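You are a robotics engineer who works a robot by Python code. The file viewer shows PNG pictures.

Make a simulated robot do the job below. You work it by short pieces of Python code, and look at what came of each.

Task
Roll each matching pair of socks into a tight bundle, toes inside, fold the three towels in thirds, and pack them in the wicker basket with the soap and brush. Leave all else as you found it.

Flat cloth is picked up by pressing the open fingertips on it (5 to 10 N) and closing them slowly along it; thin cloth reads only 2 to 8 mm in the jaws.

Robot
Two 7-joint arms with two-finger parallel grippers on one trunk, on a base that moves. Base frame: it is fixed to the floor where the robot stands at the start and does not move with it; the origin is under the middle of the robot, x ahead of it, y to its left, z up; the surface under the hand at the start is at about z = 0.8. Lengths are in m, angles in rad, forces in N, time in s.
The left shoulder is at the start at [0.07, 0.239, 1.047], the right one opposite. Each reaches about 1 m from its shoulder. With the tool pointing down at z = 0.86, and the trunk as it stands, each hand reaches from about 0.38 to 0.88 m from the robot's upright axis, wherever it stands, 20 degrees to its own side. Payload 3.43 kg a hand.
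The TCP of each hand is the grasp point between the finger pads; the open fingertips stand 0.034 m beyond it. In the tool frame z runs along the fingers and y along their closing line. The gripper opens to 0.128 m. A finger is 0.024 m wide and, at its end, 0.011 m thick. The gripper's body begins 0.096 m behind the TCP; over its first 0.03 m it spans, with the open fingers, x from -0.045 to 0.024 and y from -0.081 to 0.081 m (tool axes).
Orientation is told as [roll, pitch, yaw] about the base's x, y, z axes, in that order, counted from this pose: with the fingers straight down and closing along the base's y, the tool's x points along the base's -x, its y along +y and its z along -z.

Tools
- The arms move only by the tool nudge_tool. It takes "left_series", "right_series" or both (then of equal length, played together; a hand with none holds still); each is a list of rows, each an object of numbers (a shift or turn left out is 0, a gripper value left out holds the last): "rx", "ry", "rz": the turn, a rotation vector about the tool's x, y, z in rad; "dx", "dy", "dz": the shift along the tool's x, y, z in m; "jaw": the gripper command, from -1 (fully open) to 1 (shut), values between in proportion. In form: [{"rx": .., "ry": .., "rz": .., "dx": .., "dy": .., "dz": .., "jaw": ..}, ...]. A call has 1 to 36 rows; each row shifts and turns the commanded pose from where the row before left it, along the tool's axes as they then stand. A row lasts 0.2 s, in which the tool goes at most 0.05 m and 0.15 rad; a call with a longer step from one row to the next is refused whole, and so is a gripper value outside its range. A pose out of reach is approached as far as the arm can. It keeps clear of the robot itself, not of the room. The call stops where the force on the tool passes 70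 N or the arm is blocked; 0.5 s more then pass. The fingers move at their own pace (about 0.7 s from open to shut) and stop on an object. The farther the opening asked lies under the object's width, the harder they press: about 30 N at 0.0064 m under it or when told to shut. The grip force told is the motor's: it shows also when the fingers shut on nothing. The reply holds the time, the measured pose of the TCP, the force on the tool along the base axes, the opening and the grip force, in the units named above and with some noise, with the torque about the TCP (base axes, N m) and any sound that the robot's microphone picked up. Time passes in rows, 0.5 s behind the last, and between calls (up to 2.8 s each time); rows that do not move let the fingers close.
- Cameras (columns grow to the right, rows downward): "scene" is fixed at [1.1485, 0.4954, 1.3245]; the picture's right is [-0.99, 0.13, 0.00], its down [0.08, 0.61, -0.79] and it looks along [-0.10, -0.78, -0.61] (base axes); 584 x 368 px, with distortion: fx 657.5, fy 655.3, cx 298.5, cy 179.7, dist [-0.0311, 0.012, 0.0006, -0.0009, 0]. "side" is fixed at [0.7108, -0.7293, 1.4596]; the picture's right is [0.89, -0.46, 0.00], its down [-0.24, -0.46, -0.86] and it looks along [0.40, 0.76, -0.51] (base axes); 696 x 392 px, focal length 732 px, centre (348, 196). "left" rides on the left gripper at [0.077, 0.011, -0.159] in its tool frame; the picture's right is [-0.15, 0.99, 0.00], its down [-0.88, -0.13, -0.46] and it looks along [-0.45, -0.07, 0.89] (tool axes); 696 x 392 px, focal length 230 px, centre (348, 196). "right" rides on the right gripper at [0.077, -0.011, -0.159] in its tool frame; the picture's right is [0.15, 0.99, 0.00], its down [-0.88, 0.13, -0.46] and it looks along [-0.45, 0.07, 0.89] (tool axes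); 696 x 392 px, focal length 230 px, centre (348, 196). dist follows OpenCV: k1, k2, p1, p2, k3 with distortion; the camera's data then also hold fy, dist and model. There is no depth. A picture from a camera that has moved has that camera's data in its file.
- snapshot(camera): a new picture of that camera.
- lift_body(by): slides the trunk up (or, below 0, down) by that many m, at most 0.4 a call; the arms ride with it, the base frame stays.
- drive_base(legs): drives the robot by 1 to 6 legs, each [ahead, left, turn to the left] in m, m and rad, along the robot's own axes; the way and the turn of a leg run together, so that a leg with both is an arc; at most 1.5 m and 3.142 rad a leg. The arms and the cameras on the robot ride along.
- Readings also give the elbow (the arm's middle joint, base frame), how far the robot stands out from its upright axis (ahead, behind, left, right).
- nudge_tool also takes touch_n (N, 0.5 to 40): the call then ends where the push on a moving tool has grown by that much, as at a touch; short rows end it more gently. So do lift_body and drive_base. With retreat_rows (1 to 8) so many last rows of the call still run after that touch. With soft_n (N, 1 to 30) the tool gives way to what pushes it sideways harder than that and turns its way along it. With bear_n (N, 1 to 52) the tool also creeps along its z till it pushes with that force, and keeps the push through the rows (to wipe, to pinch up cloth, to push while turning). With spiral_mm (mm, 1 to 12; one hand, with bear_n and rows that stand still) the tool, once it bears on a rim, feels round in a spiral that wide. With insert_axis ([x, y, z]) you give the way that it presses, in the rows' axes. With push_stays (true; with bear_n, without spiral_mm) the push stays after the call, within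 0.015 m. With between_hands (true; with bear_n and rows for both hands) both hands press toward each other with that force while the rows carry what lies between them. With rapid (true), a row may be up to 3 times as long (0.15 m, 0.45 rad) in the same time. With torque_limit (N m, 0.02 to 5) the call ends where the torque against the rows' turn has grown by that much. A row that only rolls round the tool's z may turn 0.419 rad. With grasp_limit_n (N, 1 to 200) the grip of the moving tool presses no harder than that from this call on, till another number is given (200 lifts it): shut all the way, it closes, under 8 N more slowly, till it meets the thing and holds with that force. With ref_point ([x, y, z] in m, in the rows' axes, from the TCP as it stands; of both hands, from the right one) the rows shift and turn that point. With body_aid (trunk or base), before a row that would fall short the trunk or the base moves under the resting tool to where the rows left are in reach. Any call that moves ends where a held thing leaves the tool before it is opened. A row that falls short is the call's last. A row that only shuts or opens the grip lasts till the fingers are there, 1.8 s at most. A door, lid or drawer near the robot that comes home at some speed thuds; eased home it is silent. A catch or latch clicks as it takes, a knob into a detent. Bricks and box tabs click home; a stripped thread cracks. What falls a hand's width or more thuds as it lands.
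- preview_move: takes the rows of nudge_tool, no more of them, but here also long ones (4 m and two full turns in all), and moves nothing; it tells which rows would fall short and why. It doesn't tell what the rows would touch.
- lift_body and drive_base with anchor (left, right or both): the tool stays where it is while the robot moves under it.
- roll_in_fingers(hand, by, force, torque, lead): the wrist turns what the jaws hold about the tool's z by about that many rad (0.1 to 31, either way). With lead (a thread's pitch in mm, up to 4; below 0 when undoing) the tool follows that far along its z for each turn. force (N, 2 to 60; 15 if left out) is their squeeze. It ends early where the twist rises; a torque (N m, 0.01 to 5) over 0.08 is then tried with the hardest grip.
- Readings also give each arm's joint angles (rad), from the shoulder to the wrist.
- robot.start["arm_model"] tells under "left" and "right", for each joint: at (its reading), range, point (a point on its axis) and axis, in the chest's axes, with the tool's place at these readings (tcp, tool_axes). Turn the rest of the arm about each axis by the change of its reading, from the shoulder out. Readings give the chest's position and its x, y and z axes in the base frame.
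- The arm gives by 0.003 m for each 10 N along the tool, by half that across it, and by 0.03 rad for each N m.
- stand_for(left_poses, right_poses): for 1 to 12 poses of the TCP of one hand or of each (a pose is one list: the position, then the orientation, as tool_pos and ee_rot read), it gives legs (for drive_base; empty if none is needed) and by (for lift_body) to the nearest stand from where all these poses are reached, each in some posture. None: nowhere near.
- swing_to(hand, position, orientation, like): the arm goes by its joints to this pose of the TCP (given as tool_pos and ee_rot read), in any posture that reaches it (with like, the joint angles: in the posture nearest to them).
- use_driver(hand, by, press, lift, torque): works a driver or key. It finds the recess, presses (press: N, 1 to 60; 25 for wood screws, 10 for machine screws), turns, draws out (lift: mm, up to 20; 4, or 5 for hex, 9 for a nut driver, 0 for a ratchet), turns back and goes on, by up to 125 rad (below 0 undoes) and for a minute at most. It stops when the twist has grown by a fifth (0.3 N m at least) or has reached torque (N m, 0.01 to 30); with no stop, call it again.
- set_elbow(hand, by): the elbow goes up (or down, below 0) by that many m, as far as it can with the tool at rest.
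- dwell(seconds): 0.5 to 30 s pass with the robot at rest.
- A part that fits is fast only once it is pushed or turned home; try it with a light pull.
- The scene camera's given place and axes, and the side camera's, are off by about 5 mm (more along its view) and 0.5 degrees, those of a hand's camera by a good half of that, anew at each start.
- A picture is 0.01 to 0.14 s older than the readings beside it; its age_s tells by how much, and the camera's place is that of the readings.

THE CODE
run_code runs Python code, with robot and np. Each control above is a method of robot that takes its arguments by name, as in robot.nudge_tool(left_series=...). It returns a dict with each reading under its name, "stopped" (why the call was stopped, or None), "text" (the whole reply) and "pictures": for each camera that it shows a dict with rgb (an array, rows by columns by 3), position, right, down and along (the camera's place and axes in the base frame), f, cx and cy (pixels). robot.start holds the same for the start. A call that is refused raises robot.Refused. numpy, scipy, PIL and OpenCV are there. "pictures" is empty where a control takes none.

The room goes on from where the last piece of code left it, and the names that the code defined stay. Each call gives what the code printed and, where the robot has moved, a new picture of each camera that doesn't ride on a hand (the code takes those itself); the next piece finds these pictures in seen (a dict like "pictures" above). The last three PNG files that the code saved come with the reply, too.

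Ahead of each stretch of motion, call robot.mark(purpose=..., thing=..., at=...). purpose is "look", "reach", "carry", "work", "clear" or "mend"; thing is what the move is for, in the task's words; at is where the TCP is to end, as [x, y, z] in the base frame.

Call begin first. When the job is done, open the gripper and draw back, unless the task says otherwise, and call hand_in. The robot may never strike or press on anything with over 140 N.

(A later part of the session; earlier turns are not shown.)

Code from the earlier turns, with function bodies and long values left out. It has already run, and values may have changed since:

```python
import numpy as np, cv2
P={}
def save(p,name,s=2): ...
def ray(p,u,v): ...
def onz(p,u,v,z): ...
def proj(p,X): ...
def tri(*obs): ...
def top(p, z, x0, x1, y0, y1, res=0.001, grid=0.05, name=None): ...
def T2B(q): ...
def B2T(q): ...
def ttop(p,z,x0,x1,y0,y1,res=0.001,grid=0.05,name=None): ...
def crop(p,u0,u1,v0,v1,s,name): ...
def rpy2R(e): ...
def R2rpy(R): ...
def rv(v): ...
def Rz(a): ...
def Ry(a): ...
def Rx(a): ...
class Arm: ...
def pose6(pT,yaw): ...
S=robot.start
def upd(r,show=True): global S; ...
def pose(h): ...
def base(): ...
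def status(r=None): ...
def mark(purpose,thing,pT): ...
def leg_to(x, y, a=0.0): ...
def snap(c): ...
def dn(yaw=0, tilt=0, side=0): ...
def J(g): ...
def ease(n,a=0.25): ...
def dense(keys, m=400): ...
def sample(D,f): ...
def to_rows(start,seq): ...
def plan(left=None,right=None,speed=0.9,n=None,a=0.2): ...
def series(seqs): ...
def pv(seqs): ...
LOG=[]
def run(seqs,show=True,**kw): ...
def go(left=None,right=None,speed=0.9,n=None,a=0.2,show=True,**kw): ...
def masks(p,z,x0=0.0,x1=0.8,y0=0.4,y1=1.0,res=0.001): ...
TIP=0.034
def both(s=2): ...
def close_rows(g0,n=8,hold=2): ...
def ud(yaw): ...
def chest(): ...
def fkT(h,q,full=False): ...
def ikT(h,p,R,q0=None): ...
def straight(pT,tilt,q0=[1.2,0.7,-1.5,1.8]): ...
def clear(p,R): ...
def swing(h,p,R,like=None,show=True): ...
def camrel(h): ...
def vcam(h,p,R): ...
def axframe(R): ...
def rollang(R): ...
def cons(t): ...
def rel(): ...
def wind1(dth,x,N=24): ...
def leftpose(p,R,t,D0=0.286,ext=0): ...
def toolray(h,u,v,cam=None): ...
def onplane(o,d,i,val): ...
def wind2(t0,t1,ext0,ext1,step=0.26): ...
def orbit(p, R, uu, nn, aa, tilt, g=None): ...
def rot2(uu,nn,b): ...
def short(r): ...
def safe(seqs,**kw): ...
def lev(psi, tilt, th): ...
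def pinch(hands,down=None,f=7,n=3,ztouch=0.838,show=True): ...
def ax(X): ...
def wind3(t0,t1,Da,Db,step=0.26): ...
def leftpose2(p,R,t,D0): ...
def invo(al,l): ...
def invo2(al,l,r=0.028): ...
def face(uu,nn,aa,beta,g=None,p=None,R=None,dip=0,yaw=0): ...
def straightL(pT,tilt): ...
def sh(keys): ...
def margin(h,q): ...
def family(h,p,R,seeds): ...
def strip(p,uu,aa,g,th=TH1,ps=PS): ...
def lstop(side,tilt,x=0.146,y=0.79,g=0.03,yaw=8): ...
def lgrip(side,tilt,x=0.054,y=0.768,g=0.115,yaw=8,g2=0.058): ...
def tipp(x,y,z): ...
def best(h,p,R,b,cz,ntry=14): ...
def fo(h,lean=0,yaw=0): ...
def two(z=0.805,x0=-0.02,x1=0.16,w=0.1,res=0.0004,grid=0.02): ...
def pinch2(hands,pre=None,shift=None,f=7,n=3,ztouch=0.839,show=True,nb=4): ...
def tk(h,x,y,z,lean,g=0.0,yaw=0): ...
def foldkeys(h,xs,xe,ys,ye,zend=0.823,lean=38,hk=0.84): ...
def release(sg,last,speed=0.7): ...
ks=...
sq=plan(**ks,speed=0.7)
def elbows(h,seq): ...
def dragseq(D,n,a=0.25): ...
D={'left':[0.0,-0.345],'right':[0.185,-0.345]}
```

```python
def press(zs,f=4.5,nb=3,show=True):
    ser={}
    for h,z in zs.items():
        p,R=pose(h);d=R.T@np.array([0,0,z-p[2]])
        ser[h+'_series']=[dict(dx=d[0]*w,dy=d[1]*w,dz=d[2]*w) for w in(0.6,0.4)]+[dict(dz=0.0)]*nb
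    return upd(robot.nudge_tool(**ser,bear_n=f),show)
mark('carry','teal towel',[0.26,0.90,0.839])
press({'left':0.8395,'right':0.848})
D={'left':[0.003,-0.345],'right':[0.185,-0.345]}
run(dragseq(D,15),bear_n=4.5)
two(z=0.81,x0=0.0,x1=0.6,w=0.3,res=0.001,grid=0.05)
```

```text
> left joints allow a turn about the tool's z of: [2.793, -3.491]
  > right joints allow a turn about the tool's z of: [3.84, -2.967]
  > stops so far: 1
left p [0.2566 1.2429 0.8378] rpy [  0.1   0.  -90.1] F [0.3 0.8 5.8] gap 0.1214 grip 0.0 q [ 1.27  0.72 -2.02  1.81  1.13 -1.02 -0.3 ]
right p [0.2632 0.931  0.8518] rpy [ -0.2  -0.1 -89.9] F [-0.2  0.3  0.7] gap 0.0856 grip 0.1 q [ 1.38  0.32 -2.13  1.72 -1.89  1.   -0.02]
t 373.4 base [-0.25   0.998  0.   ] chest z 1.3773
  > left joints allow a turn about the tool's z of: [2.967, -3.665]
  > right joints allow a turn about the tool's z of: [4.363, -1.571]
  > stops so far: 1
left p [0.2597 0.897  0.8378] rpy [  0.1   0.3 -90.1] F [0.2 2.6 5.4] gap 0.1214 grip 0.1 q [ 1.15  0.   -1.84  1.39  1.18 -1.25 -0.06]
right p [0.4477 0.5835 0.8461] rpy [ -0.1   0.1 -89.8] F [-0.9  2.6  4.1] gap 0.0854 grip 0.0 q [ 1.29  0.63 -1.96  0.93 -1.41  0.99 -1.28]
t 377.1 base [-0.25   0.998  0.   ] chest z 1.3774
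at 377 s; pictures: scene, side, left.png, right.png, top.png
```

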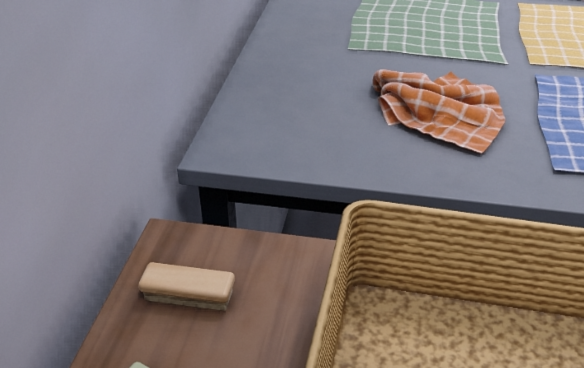

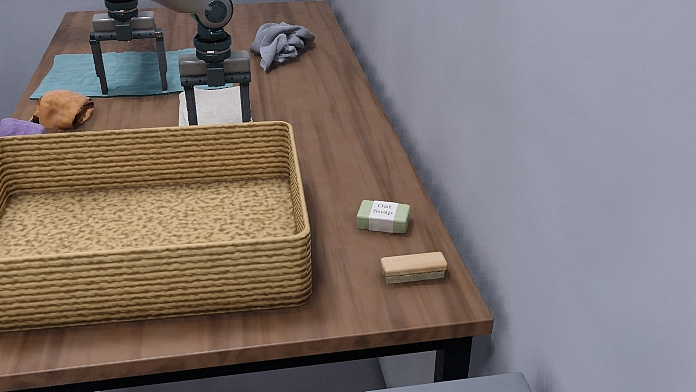

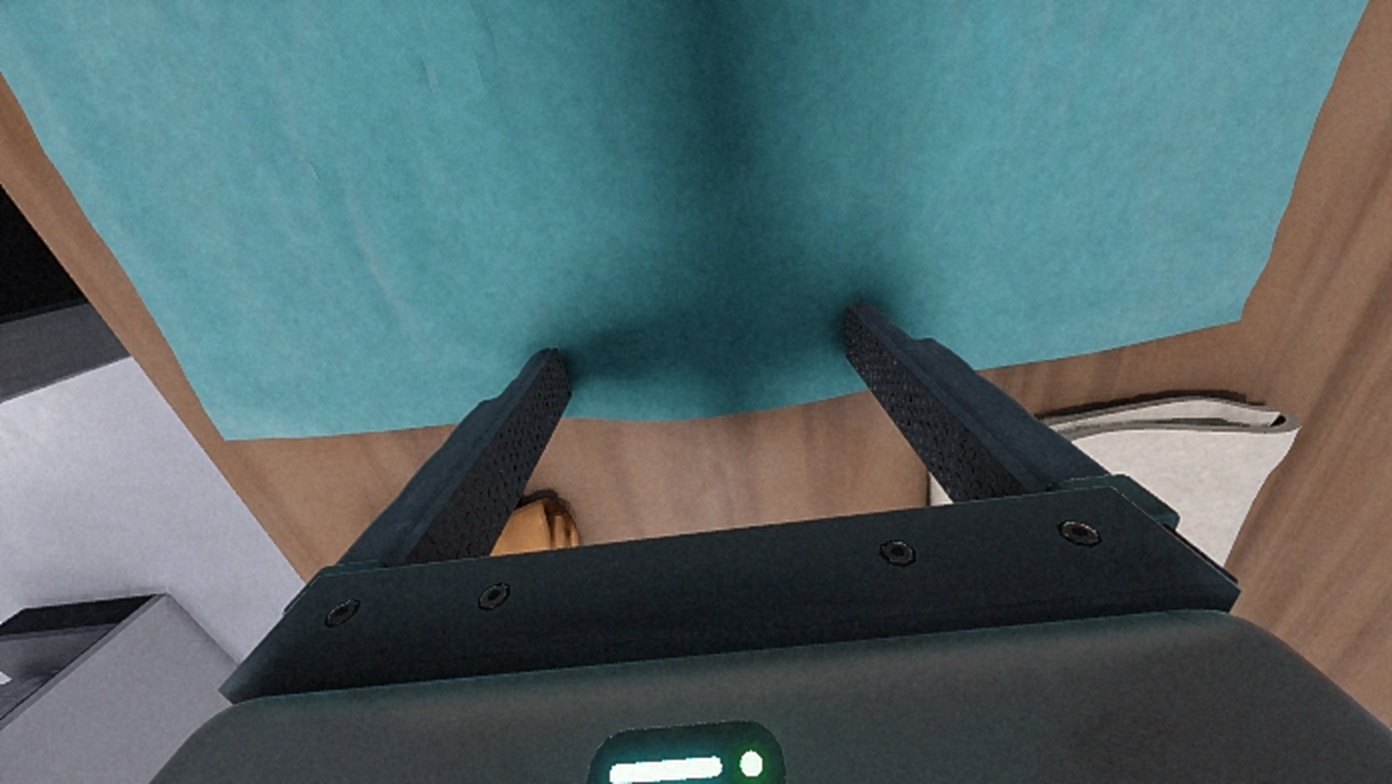

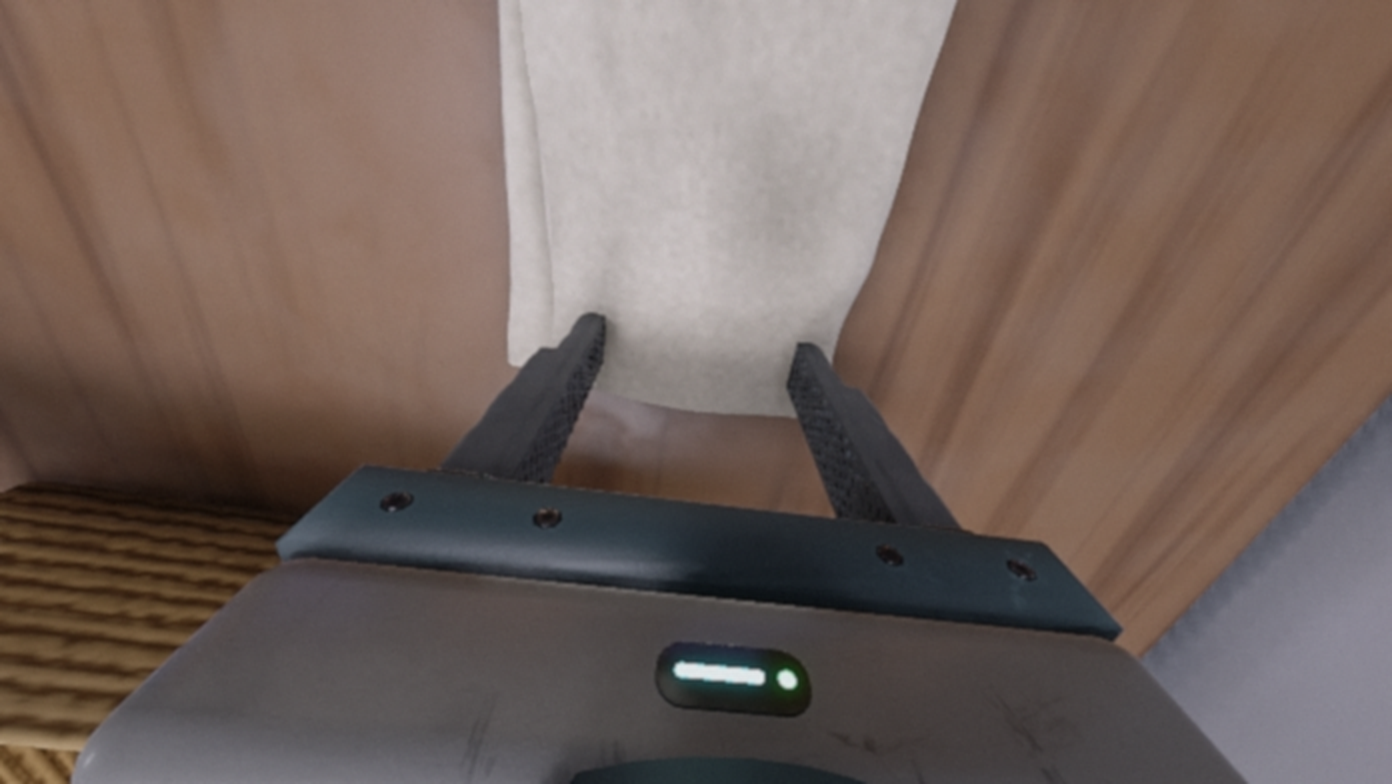

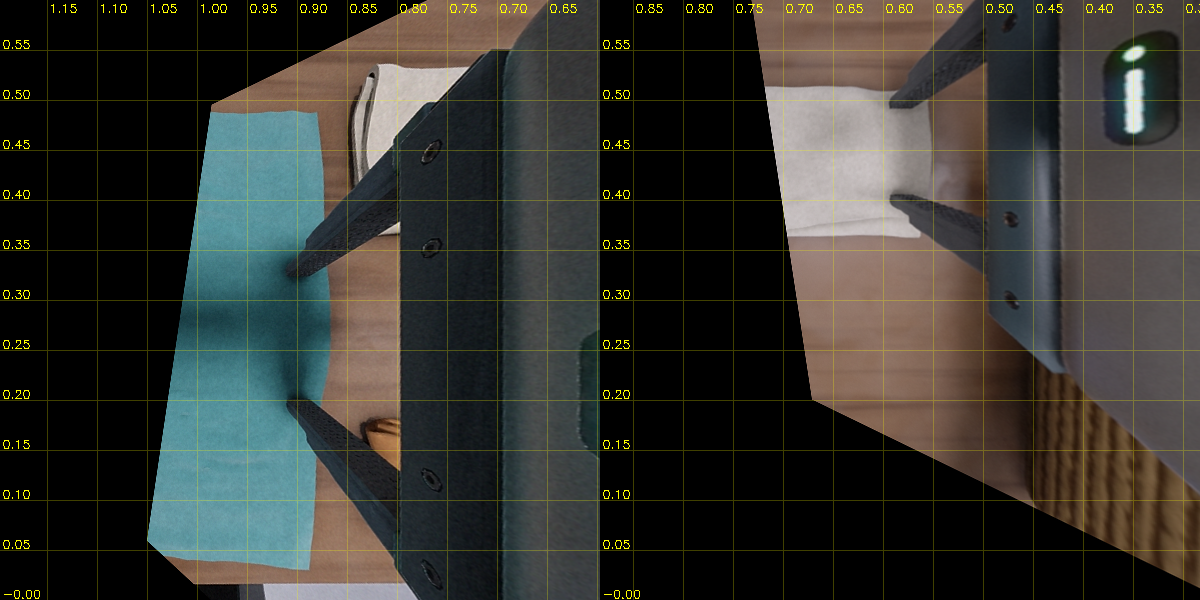

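```python
mark('reach','teal towel',[0.06,1.15,0.85])
ks={'left':[tk('left',0.25,0.93,0.85,0,0.11),tk('left',0.13,1.11,0.885,0,0.05),tk('left',0.062,1.148,0.818,0,0.036)],
    'right':[tk('right',0.43,0.61,0.865,0,0.08),tk('right',0.25,0.80,0.905,0,0.05),tk('right',0.11,0.905,0.875,0,0.036),tk('right',0.058,0.913,0.818,0,0.036)]}
sq=plan(**ks,speed=0.8)
print(min(np.linalg.norm(a[0][:2]-b[0][:2]) for a,b in zip(sq['left'],sq['right'])))
safe(sq)
two()
```

```text
0.23080031196281495
preview 19 rows: every row is in reach
  > left joints allow a turn about the tool's z of: [3.665, -3.665]
  > right joints allow a turn about the tool's z of: [3.491, -3.84]
  > stops so far: 1
left p [0.0614 1.1474 0.8494] rpy [ -0.1  -0.4 -90. ] F [ 0.2 -0.3  0.2] gap 0.0365 grip 0.0 q [ 1.06  0.62 -2.03  2.28  0.74 -1.34  0.3 ]
right p [0.0591 0.917  0.8488] rpy [  0.3  -0.2 -90.3] F [0.2 0.2 0.7] gap 0.0365 grip 0.0 q [ 1.17  0.38 -2.15  2.22 -2.34  1.3   0.51]
t 381.6 base [-0.25   0.998  0.   ] chest z 1.3764
at 382 s; pictures: scene, side, left.png, right.png, top.png
```

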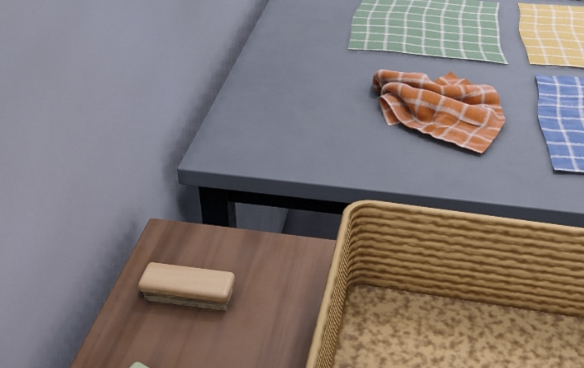

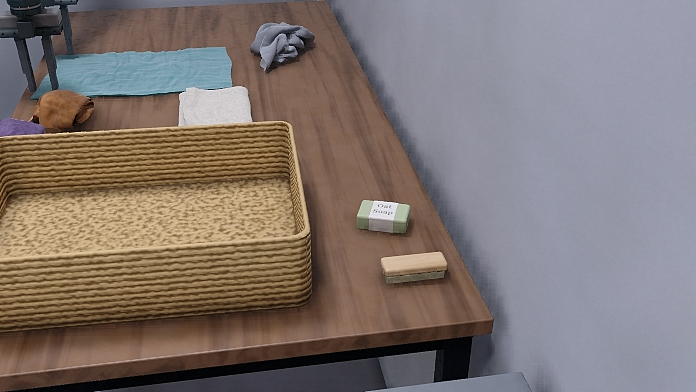

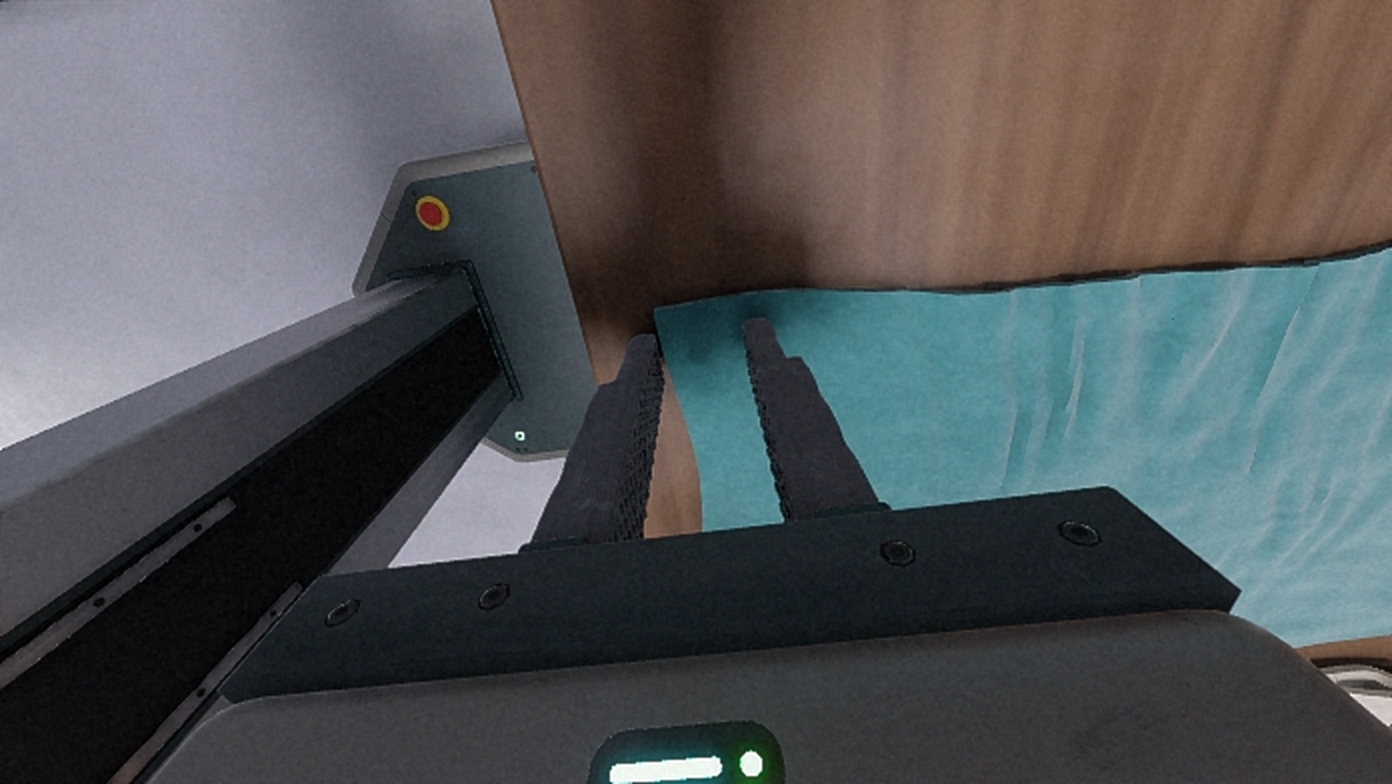

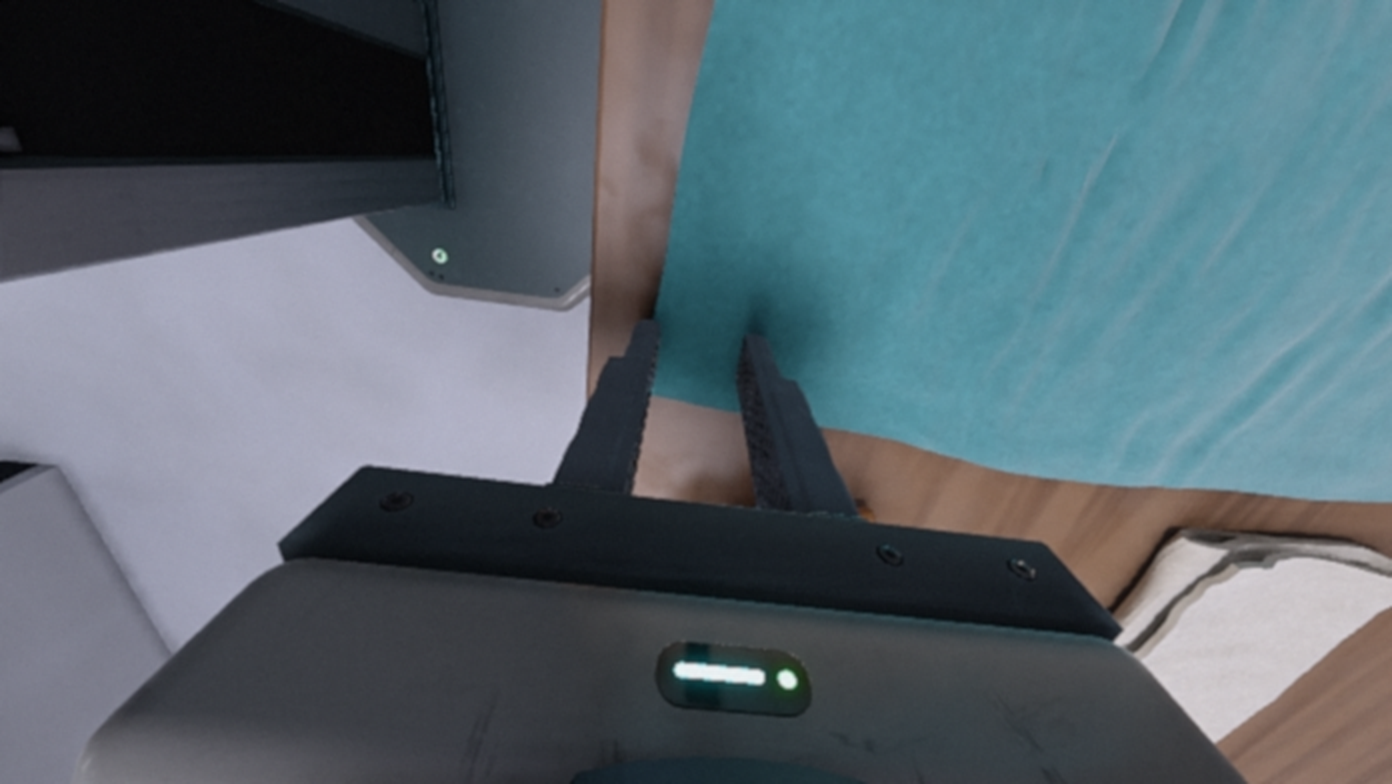

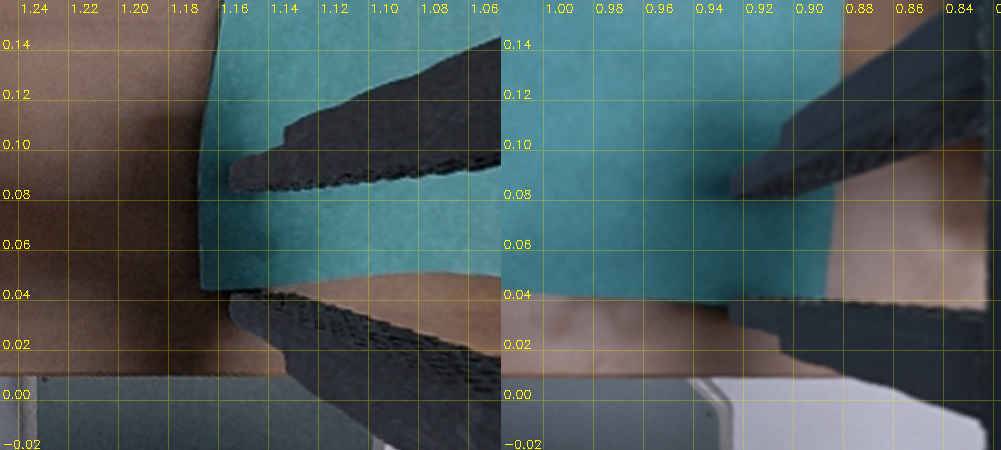

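```python
mark('work','teal towel',[0.303,1.138,0.85])
pinch2(['left','right'],pre={'left':[0.010,-0.002],'right':[0.004,-0.007]},shift=[0.85,0],show=False);status()
(xl,yl,_),(xr,yr,_)=pose('left')[0],pose('right')[0]
if min(S['left_finger_gap'],S['right_finger_gap'])>0.003:
    kl=foldkeys('left',xl,0.281,yl,yl-0.010);kr=foldkeys('right',xr,0.273,yr,yr-0.012)
    safe(plan(left=kl,right=kr,speed=0.55))
two(z=0.812,x0=0.1,x1=0.52,w=0.14,res=0.0005)
```

```text
left p [0.0867 1.1448 0.8378] rpy [ -0.   -0.3 -89.8] F [-1.  -1.8  4.2] gap 0.0042 grip 30.3 q [ 1.08  0.61 -2.01  2.2   0.78 -1.29  0.24]
right p [0.0779 0.9095 0.8378] rpy [ -0.1   0.2 -90.1] F [-2.9  1.1  6.1] gap 0.0048 grip 19.3 q [ 1.18  0.41 -2.15  2.17 -2.33  1.24  0.44]
t 384.6 base [-0.25   0.998  0.   ] chest z 1.3764
preview 14 rows: every row is in reach
  > left joints allow a turn about the tool's z of: [1.92, -4.189]
  > right joints allow a turn about the tool's z of: [4.014, -2.094]
  > stops so far: 1
left p [0.3021 1.1343 0.8476] rpy [-37.8   0.  -89.8] F [ 2.3 -0.7 -0.3] gap 0.004 grip 30.4 q [ 1.16  0.24 -1.8   0.9   1.86 -1.59 -0.93]
right p [0.2945 0.8974 0.8491] rpy [-37.4   0.  -90. ] F [ 0.5  0.8 -1.3] gap 0.0046 grip 18.7 q [ 1.2   0.19 -1.91  0.93 -1.18  1.52 -0.89]
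t 387.7 base [-0.25   0.998  0.   ] chest z 1.377
at 388 s; pictures: scene, side, left.png, right.png, top.png
```

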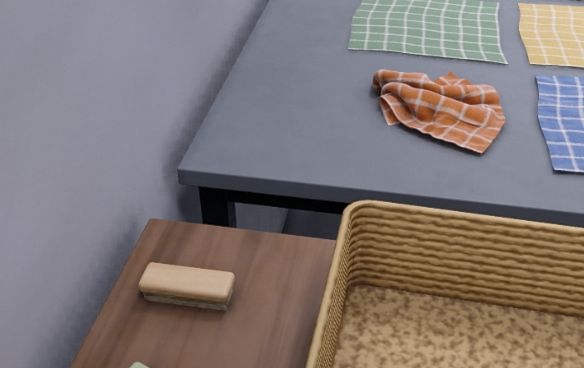

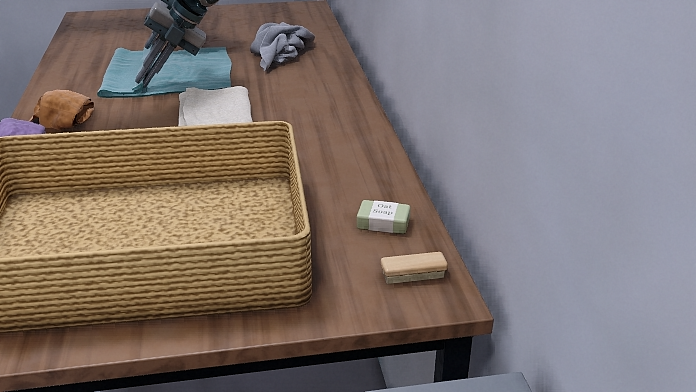

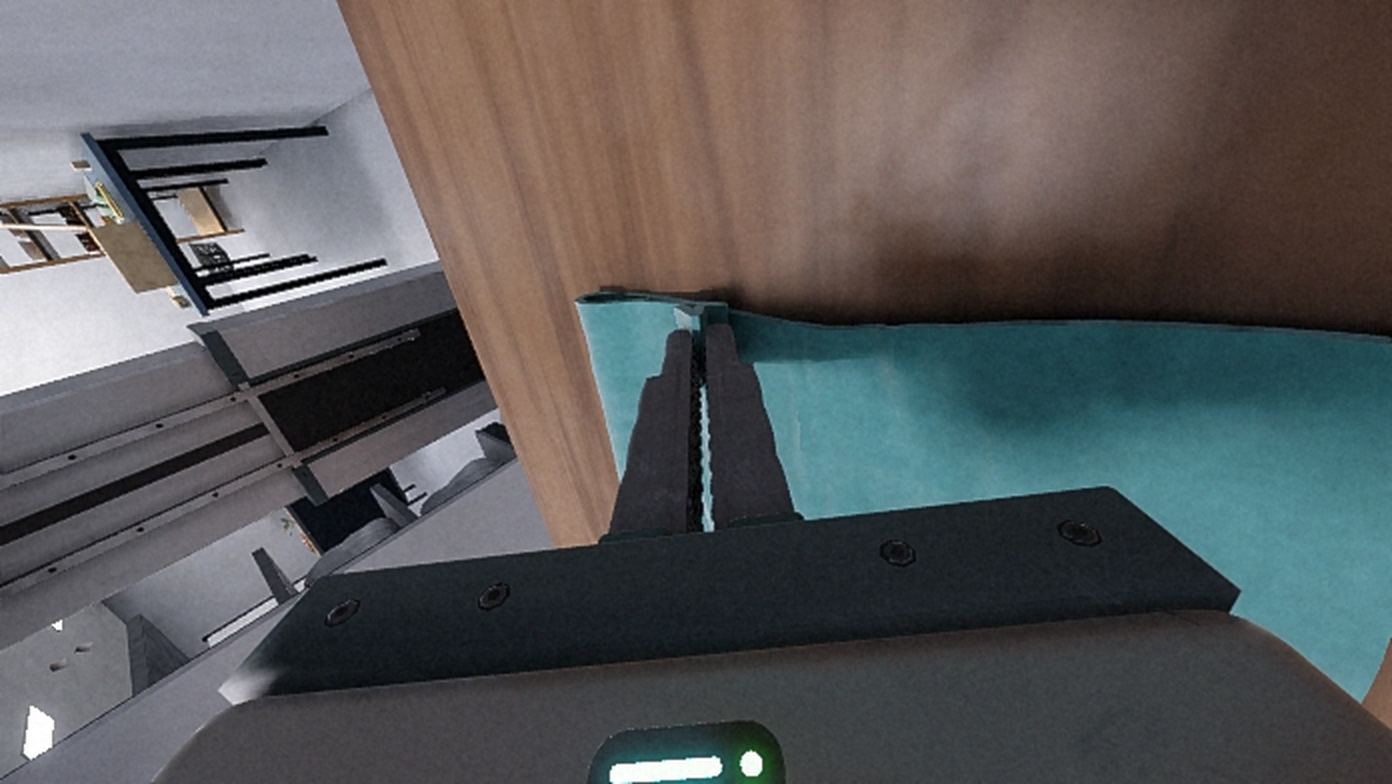

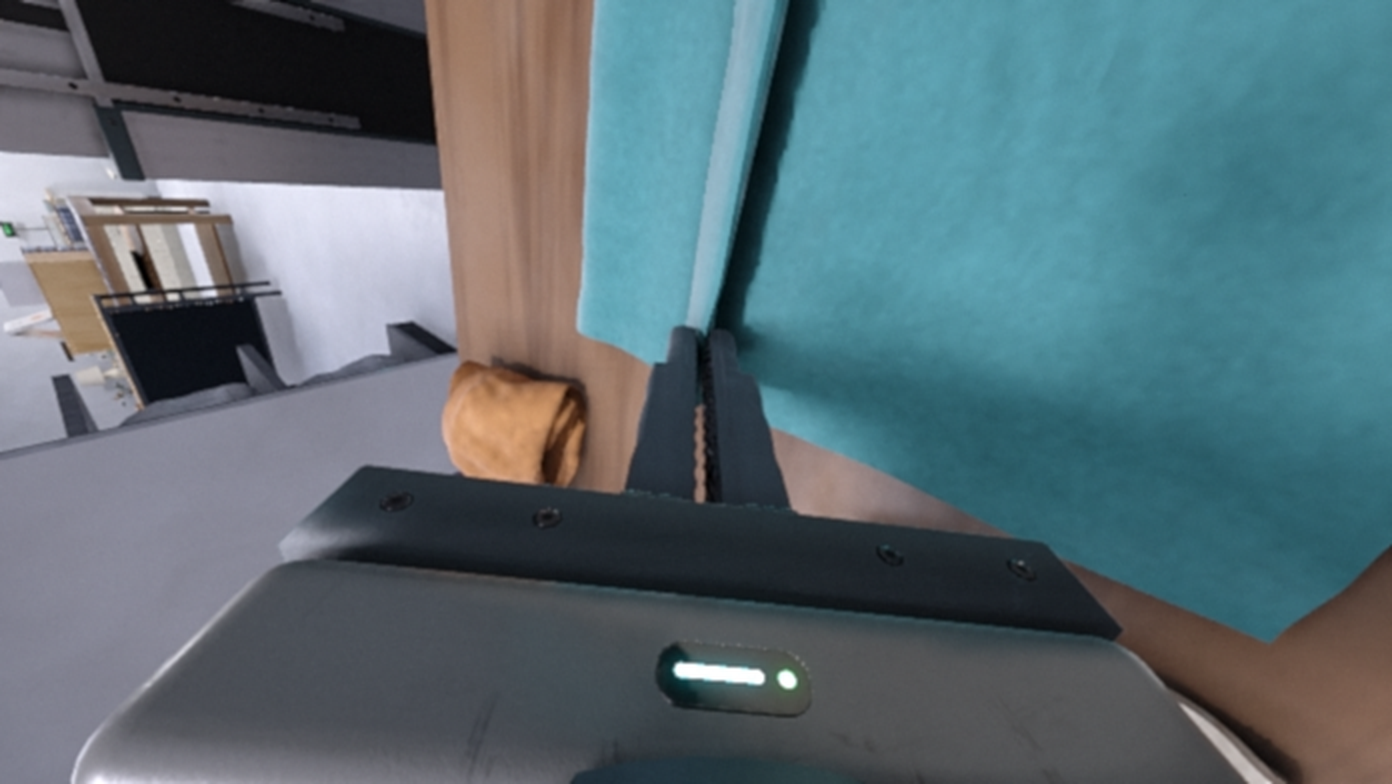

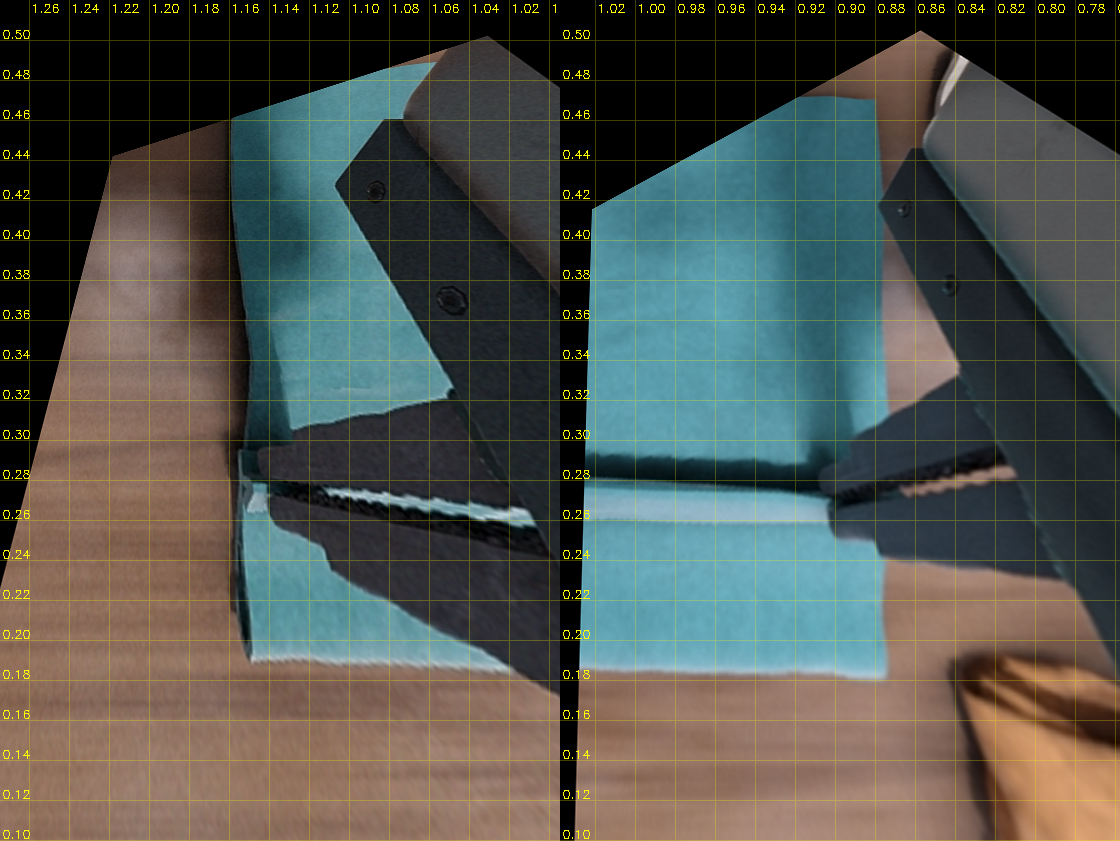

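```python
last={h:[tk(h,0.39,y,0.85,5,0.036),tk(h,x,y,0.817,0,0.036)] for h,x,y in(('left',0.454,1.135),('right',0.45,0.90))}
mark('reach','teal towel',last['left'][-1][0])
safe(release(1,last))
two(z=0.805,x0=0.28,x1=0.56,w=0.1,res=0.0004)
```

```text
preview 9 rows: every row is in reach
Traceback (most recent call last):
  File "code114", line 3, in <module>
    safe(release(1,last))
    ~~~~^^^^^^^^^^^^^^^^^
  File "code29", line 6, in safe
    return run(seqs,**kw)
  File "code7", line 61, in run
    r=robot.nudge_tool(**{h:s[i:i+m] for h,s in ser.items()},**kw);upd(r,False);LOG.append({k:v for k,v in r.items() if k!='pictures'})
Refused: row 2 steps farther than a row can; nothing moved
at 388 s; pictures: scene, side
```

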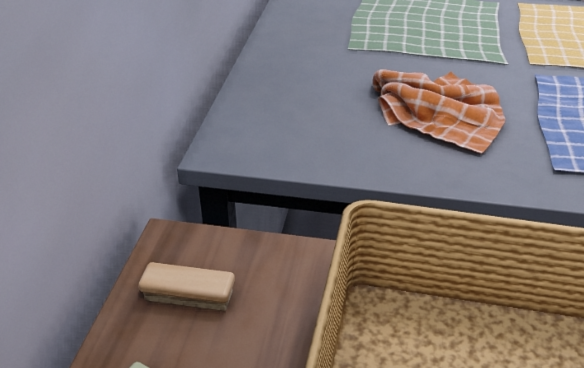

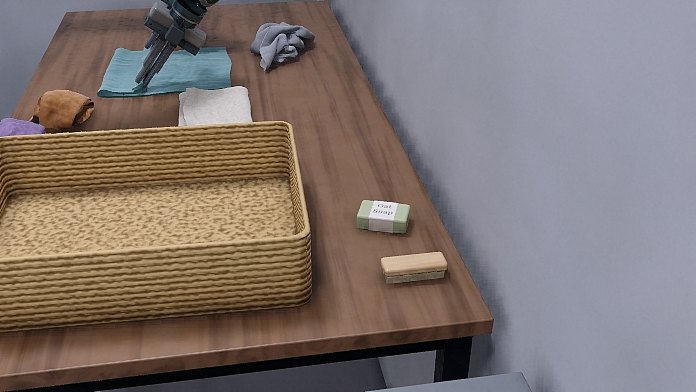

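```python
def release(sg,last,speed=0.7):
    seq={};ks={}
    for h in('left','right'):
        p,R=pose(h);t=p+TIP*R[:,2];l0=np.degrees(np.arcsin(abs(R[0,2])))
        seq[h]=[(p,R,0.016),tk(h,t[0]+sg*0.008,t[1],t[2]+0.001,sg*(l0-7),0.026),tk(h,t[0]+sg*0.018,t[1],t[2]+0.001,sg*(l0-14),0.036)]
        ks[h]=dense([seq[h][-1],tk(h,t[0]+sg*0.04,t[1],t[2]+0.018,sg*14,0.036)]+last[h])
    n=int(np.ceil(max(d[0][-1] for d in ks.values())/speed))
    f=np.arange(1,n+1)/n;f=1-(1-f)**1.3
    for h in seq: seq[h]+=sample(ks[h],f)
    return seq
safe(release(1,last))
two(z=0.805,x0=0.28,x1=0.56,w=0.1,res=0.0004)
```

```text
preview 9 rows: every row is in reach
  > left joints allow a turn about the tool's z of: [2.094, -3.84]
  > right joints allow a turn about the tool's z of: [3.665, -2.094]
  > stops so far: 1
left p [0.4542 1.1347 0.8498] rpy [ -0.2   0.  -90.4] F [ 0.2  0.1 -0.2] gap 0.0361 grip 0.2 q [ 1.25  0.28 -1.82  1.01  1.48 -1.12 -0.78]
right p [0.45   0.8992 0.85  ] rpy [ -0.4  -0.2 -90. ] F [-0.7  0.6  0.4] gap 0.0356 grip 0.0 q [ 1.31  0.2  -1.96  0.99 -1.56  1.06 -0.74]
t 390.5 base [-0.25   0.998  0.   ] chest z 1.3763
at 390 s; pictures: scene, side, left.png, right.png, top.png
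```

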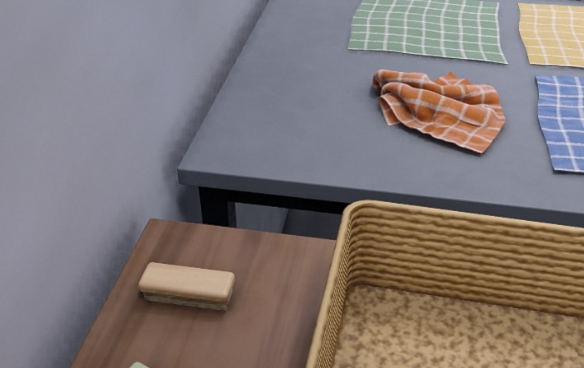

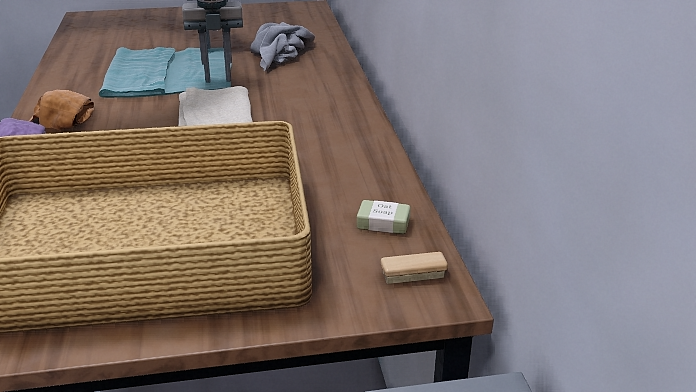

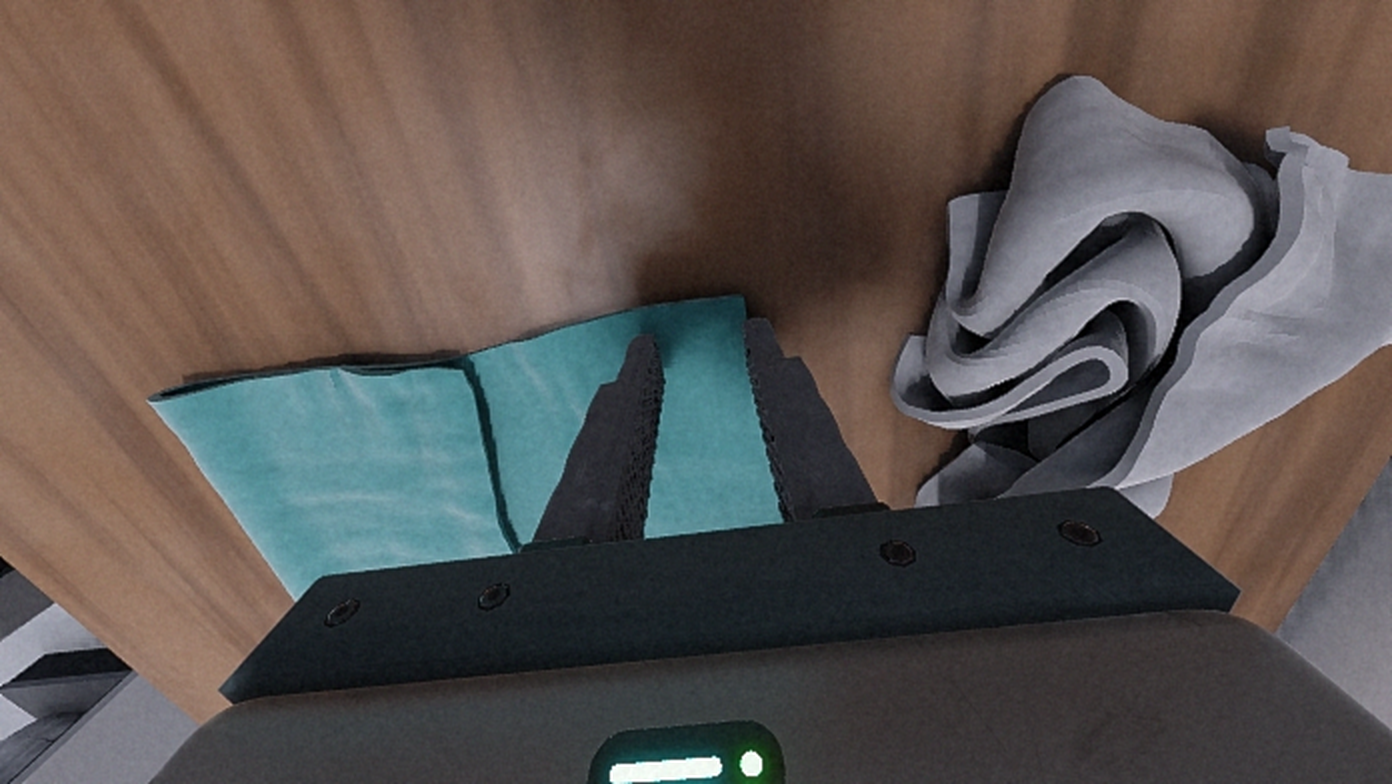

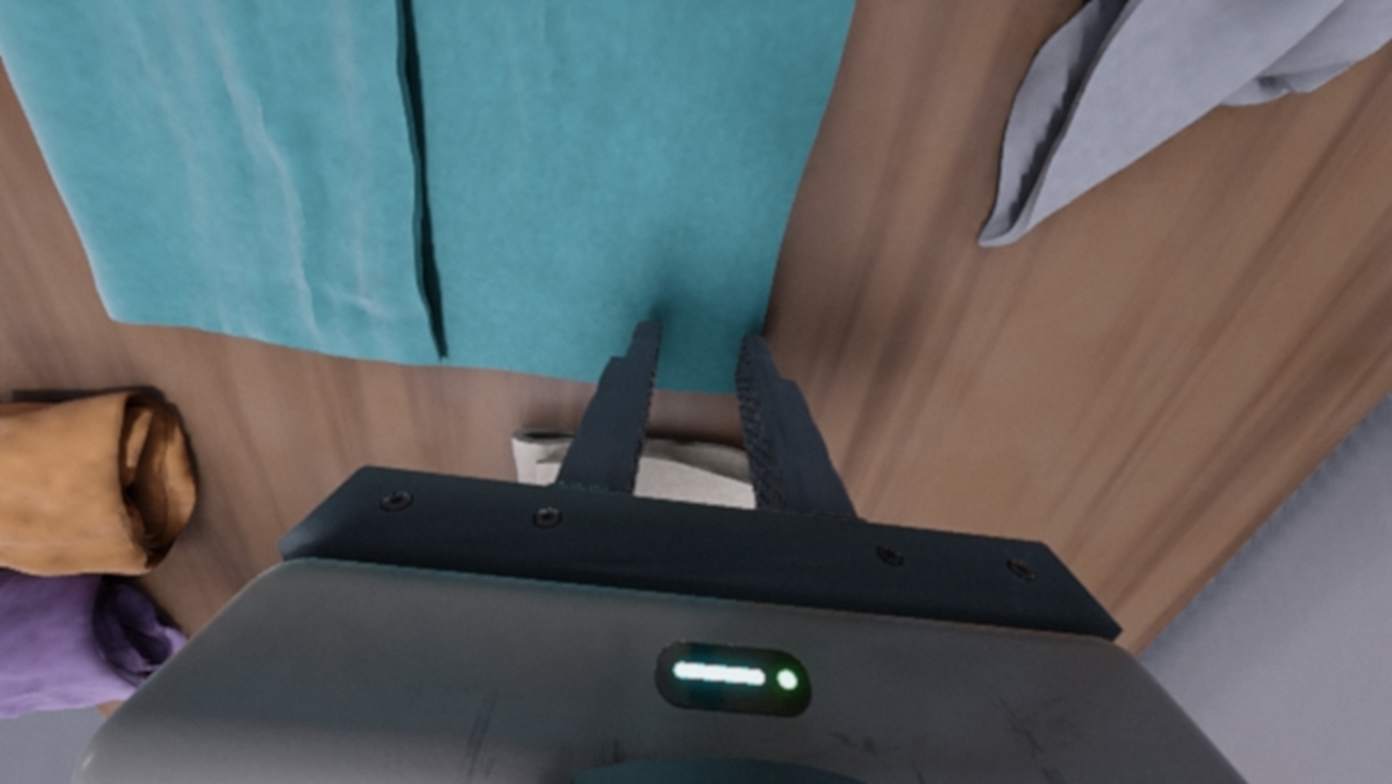

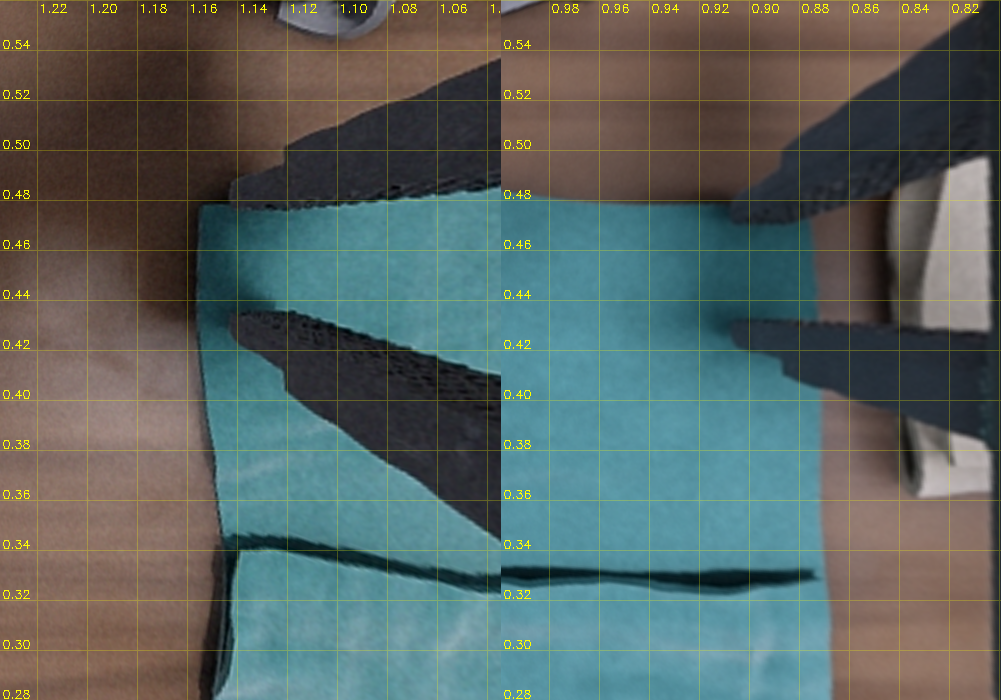

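```python
Pg3=P['left'];Pg4=P['right']
mark('work','teal towel',[0.232,1.136,0.855])
pinch2(['left','right'],pre={'left':[-0.005,-0.001],'right':[-0.001,-0.002]},shift=[-0.85,0],show=False);status()
(xl,yl,_),(xr,yr,_)=pose('left')[0],pose('right')[0]
if min(S['left_finger_gap'],S['right_finger_gap'])>0.003:
    kl=foldkeys('left',xl,0.253,yl,yl+0.004,zend=0.829,lean=34,hk=0.9);kr=foldkeys('right',xr,0.244,yr,yr+0.002,zend=0.829,lean=34,hk=0.9)
    safe(plan(left=kl,right=kr,speed=0.55))
two(z=0.815,x0=0.12,x1=0.40,w=0.12,res=0.0004)
```

```text
left p [0.4358 1.1331 0.8374] rpy [ -0.1  -0.1 -90.5] F [ 2.7 -0.5  7.4] gap 0.0046 grip 19.1 q [ 1.23  0.3  -1.83  1.08  1.44 -1.11 -0.73]
right p [0.4361 0.8969 0.8379] rpy [  0.   -0.1 -90.1] F [1.6 1.2 6.2] gap 0.0066 grip 4.4 q [ 1.3   0.22 -1.98  1.05 -1.59  1.03 -0.68]
t 393.1 base [-0.25   0.998  0.   ] chest z 1.3764
preview 14 rows: every row is in reach
  > left joints allow a turn about the tool's z of: [3.84, -4.363]
  > right joints allow a turn about the tool's z of: [2.443, -3.84]
  > stops so far: 1
left p [0.2315 1.1372 0.8542] rpy [ 33.7   0.1 -89.8] F [-0.5  0.4 -0.5] gap 0.0044 grip 18.8 q [ 1.08  0.56 -2.05  2.11  0.21 -1.41  0.38]
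right p [0.2227 0.8999 0.8557] rpy [ 33.6   0.  -90.1] F [-0.1  2.   1.8] gap 0.0042 grip 30.3 q [ 1.21  0.39 -2.23  2.1  -2.87  1.43  0.59]
t 396.6 base [-0.25   0.998  0.   ] chest z 1.3775
at 397 s; pictures: scene, side, left.png, right.png, top.png
```

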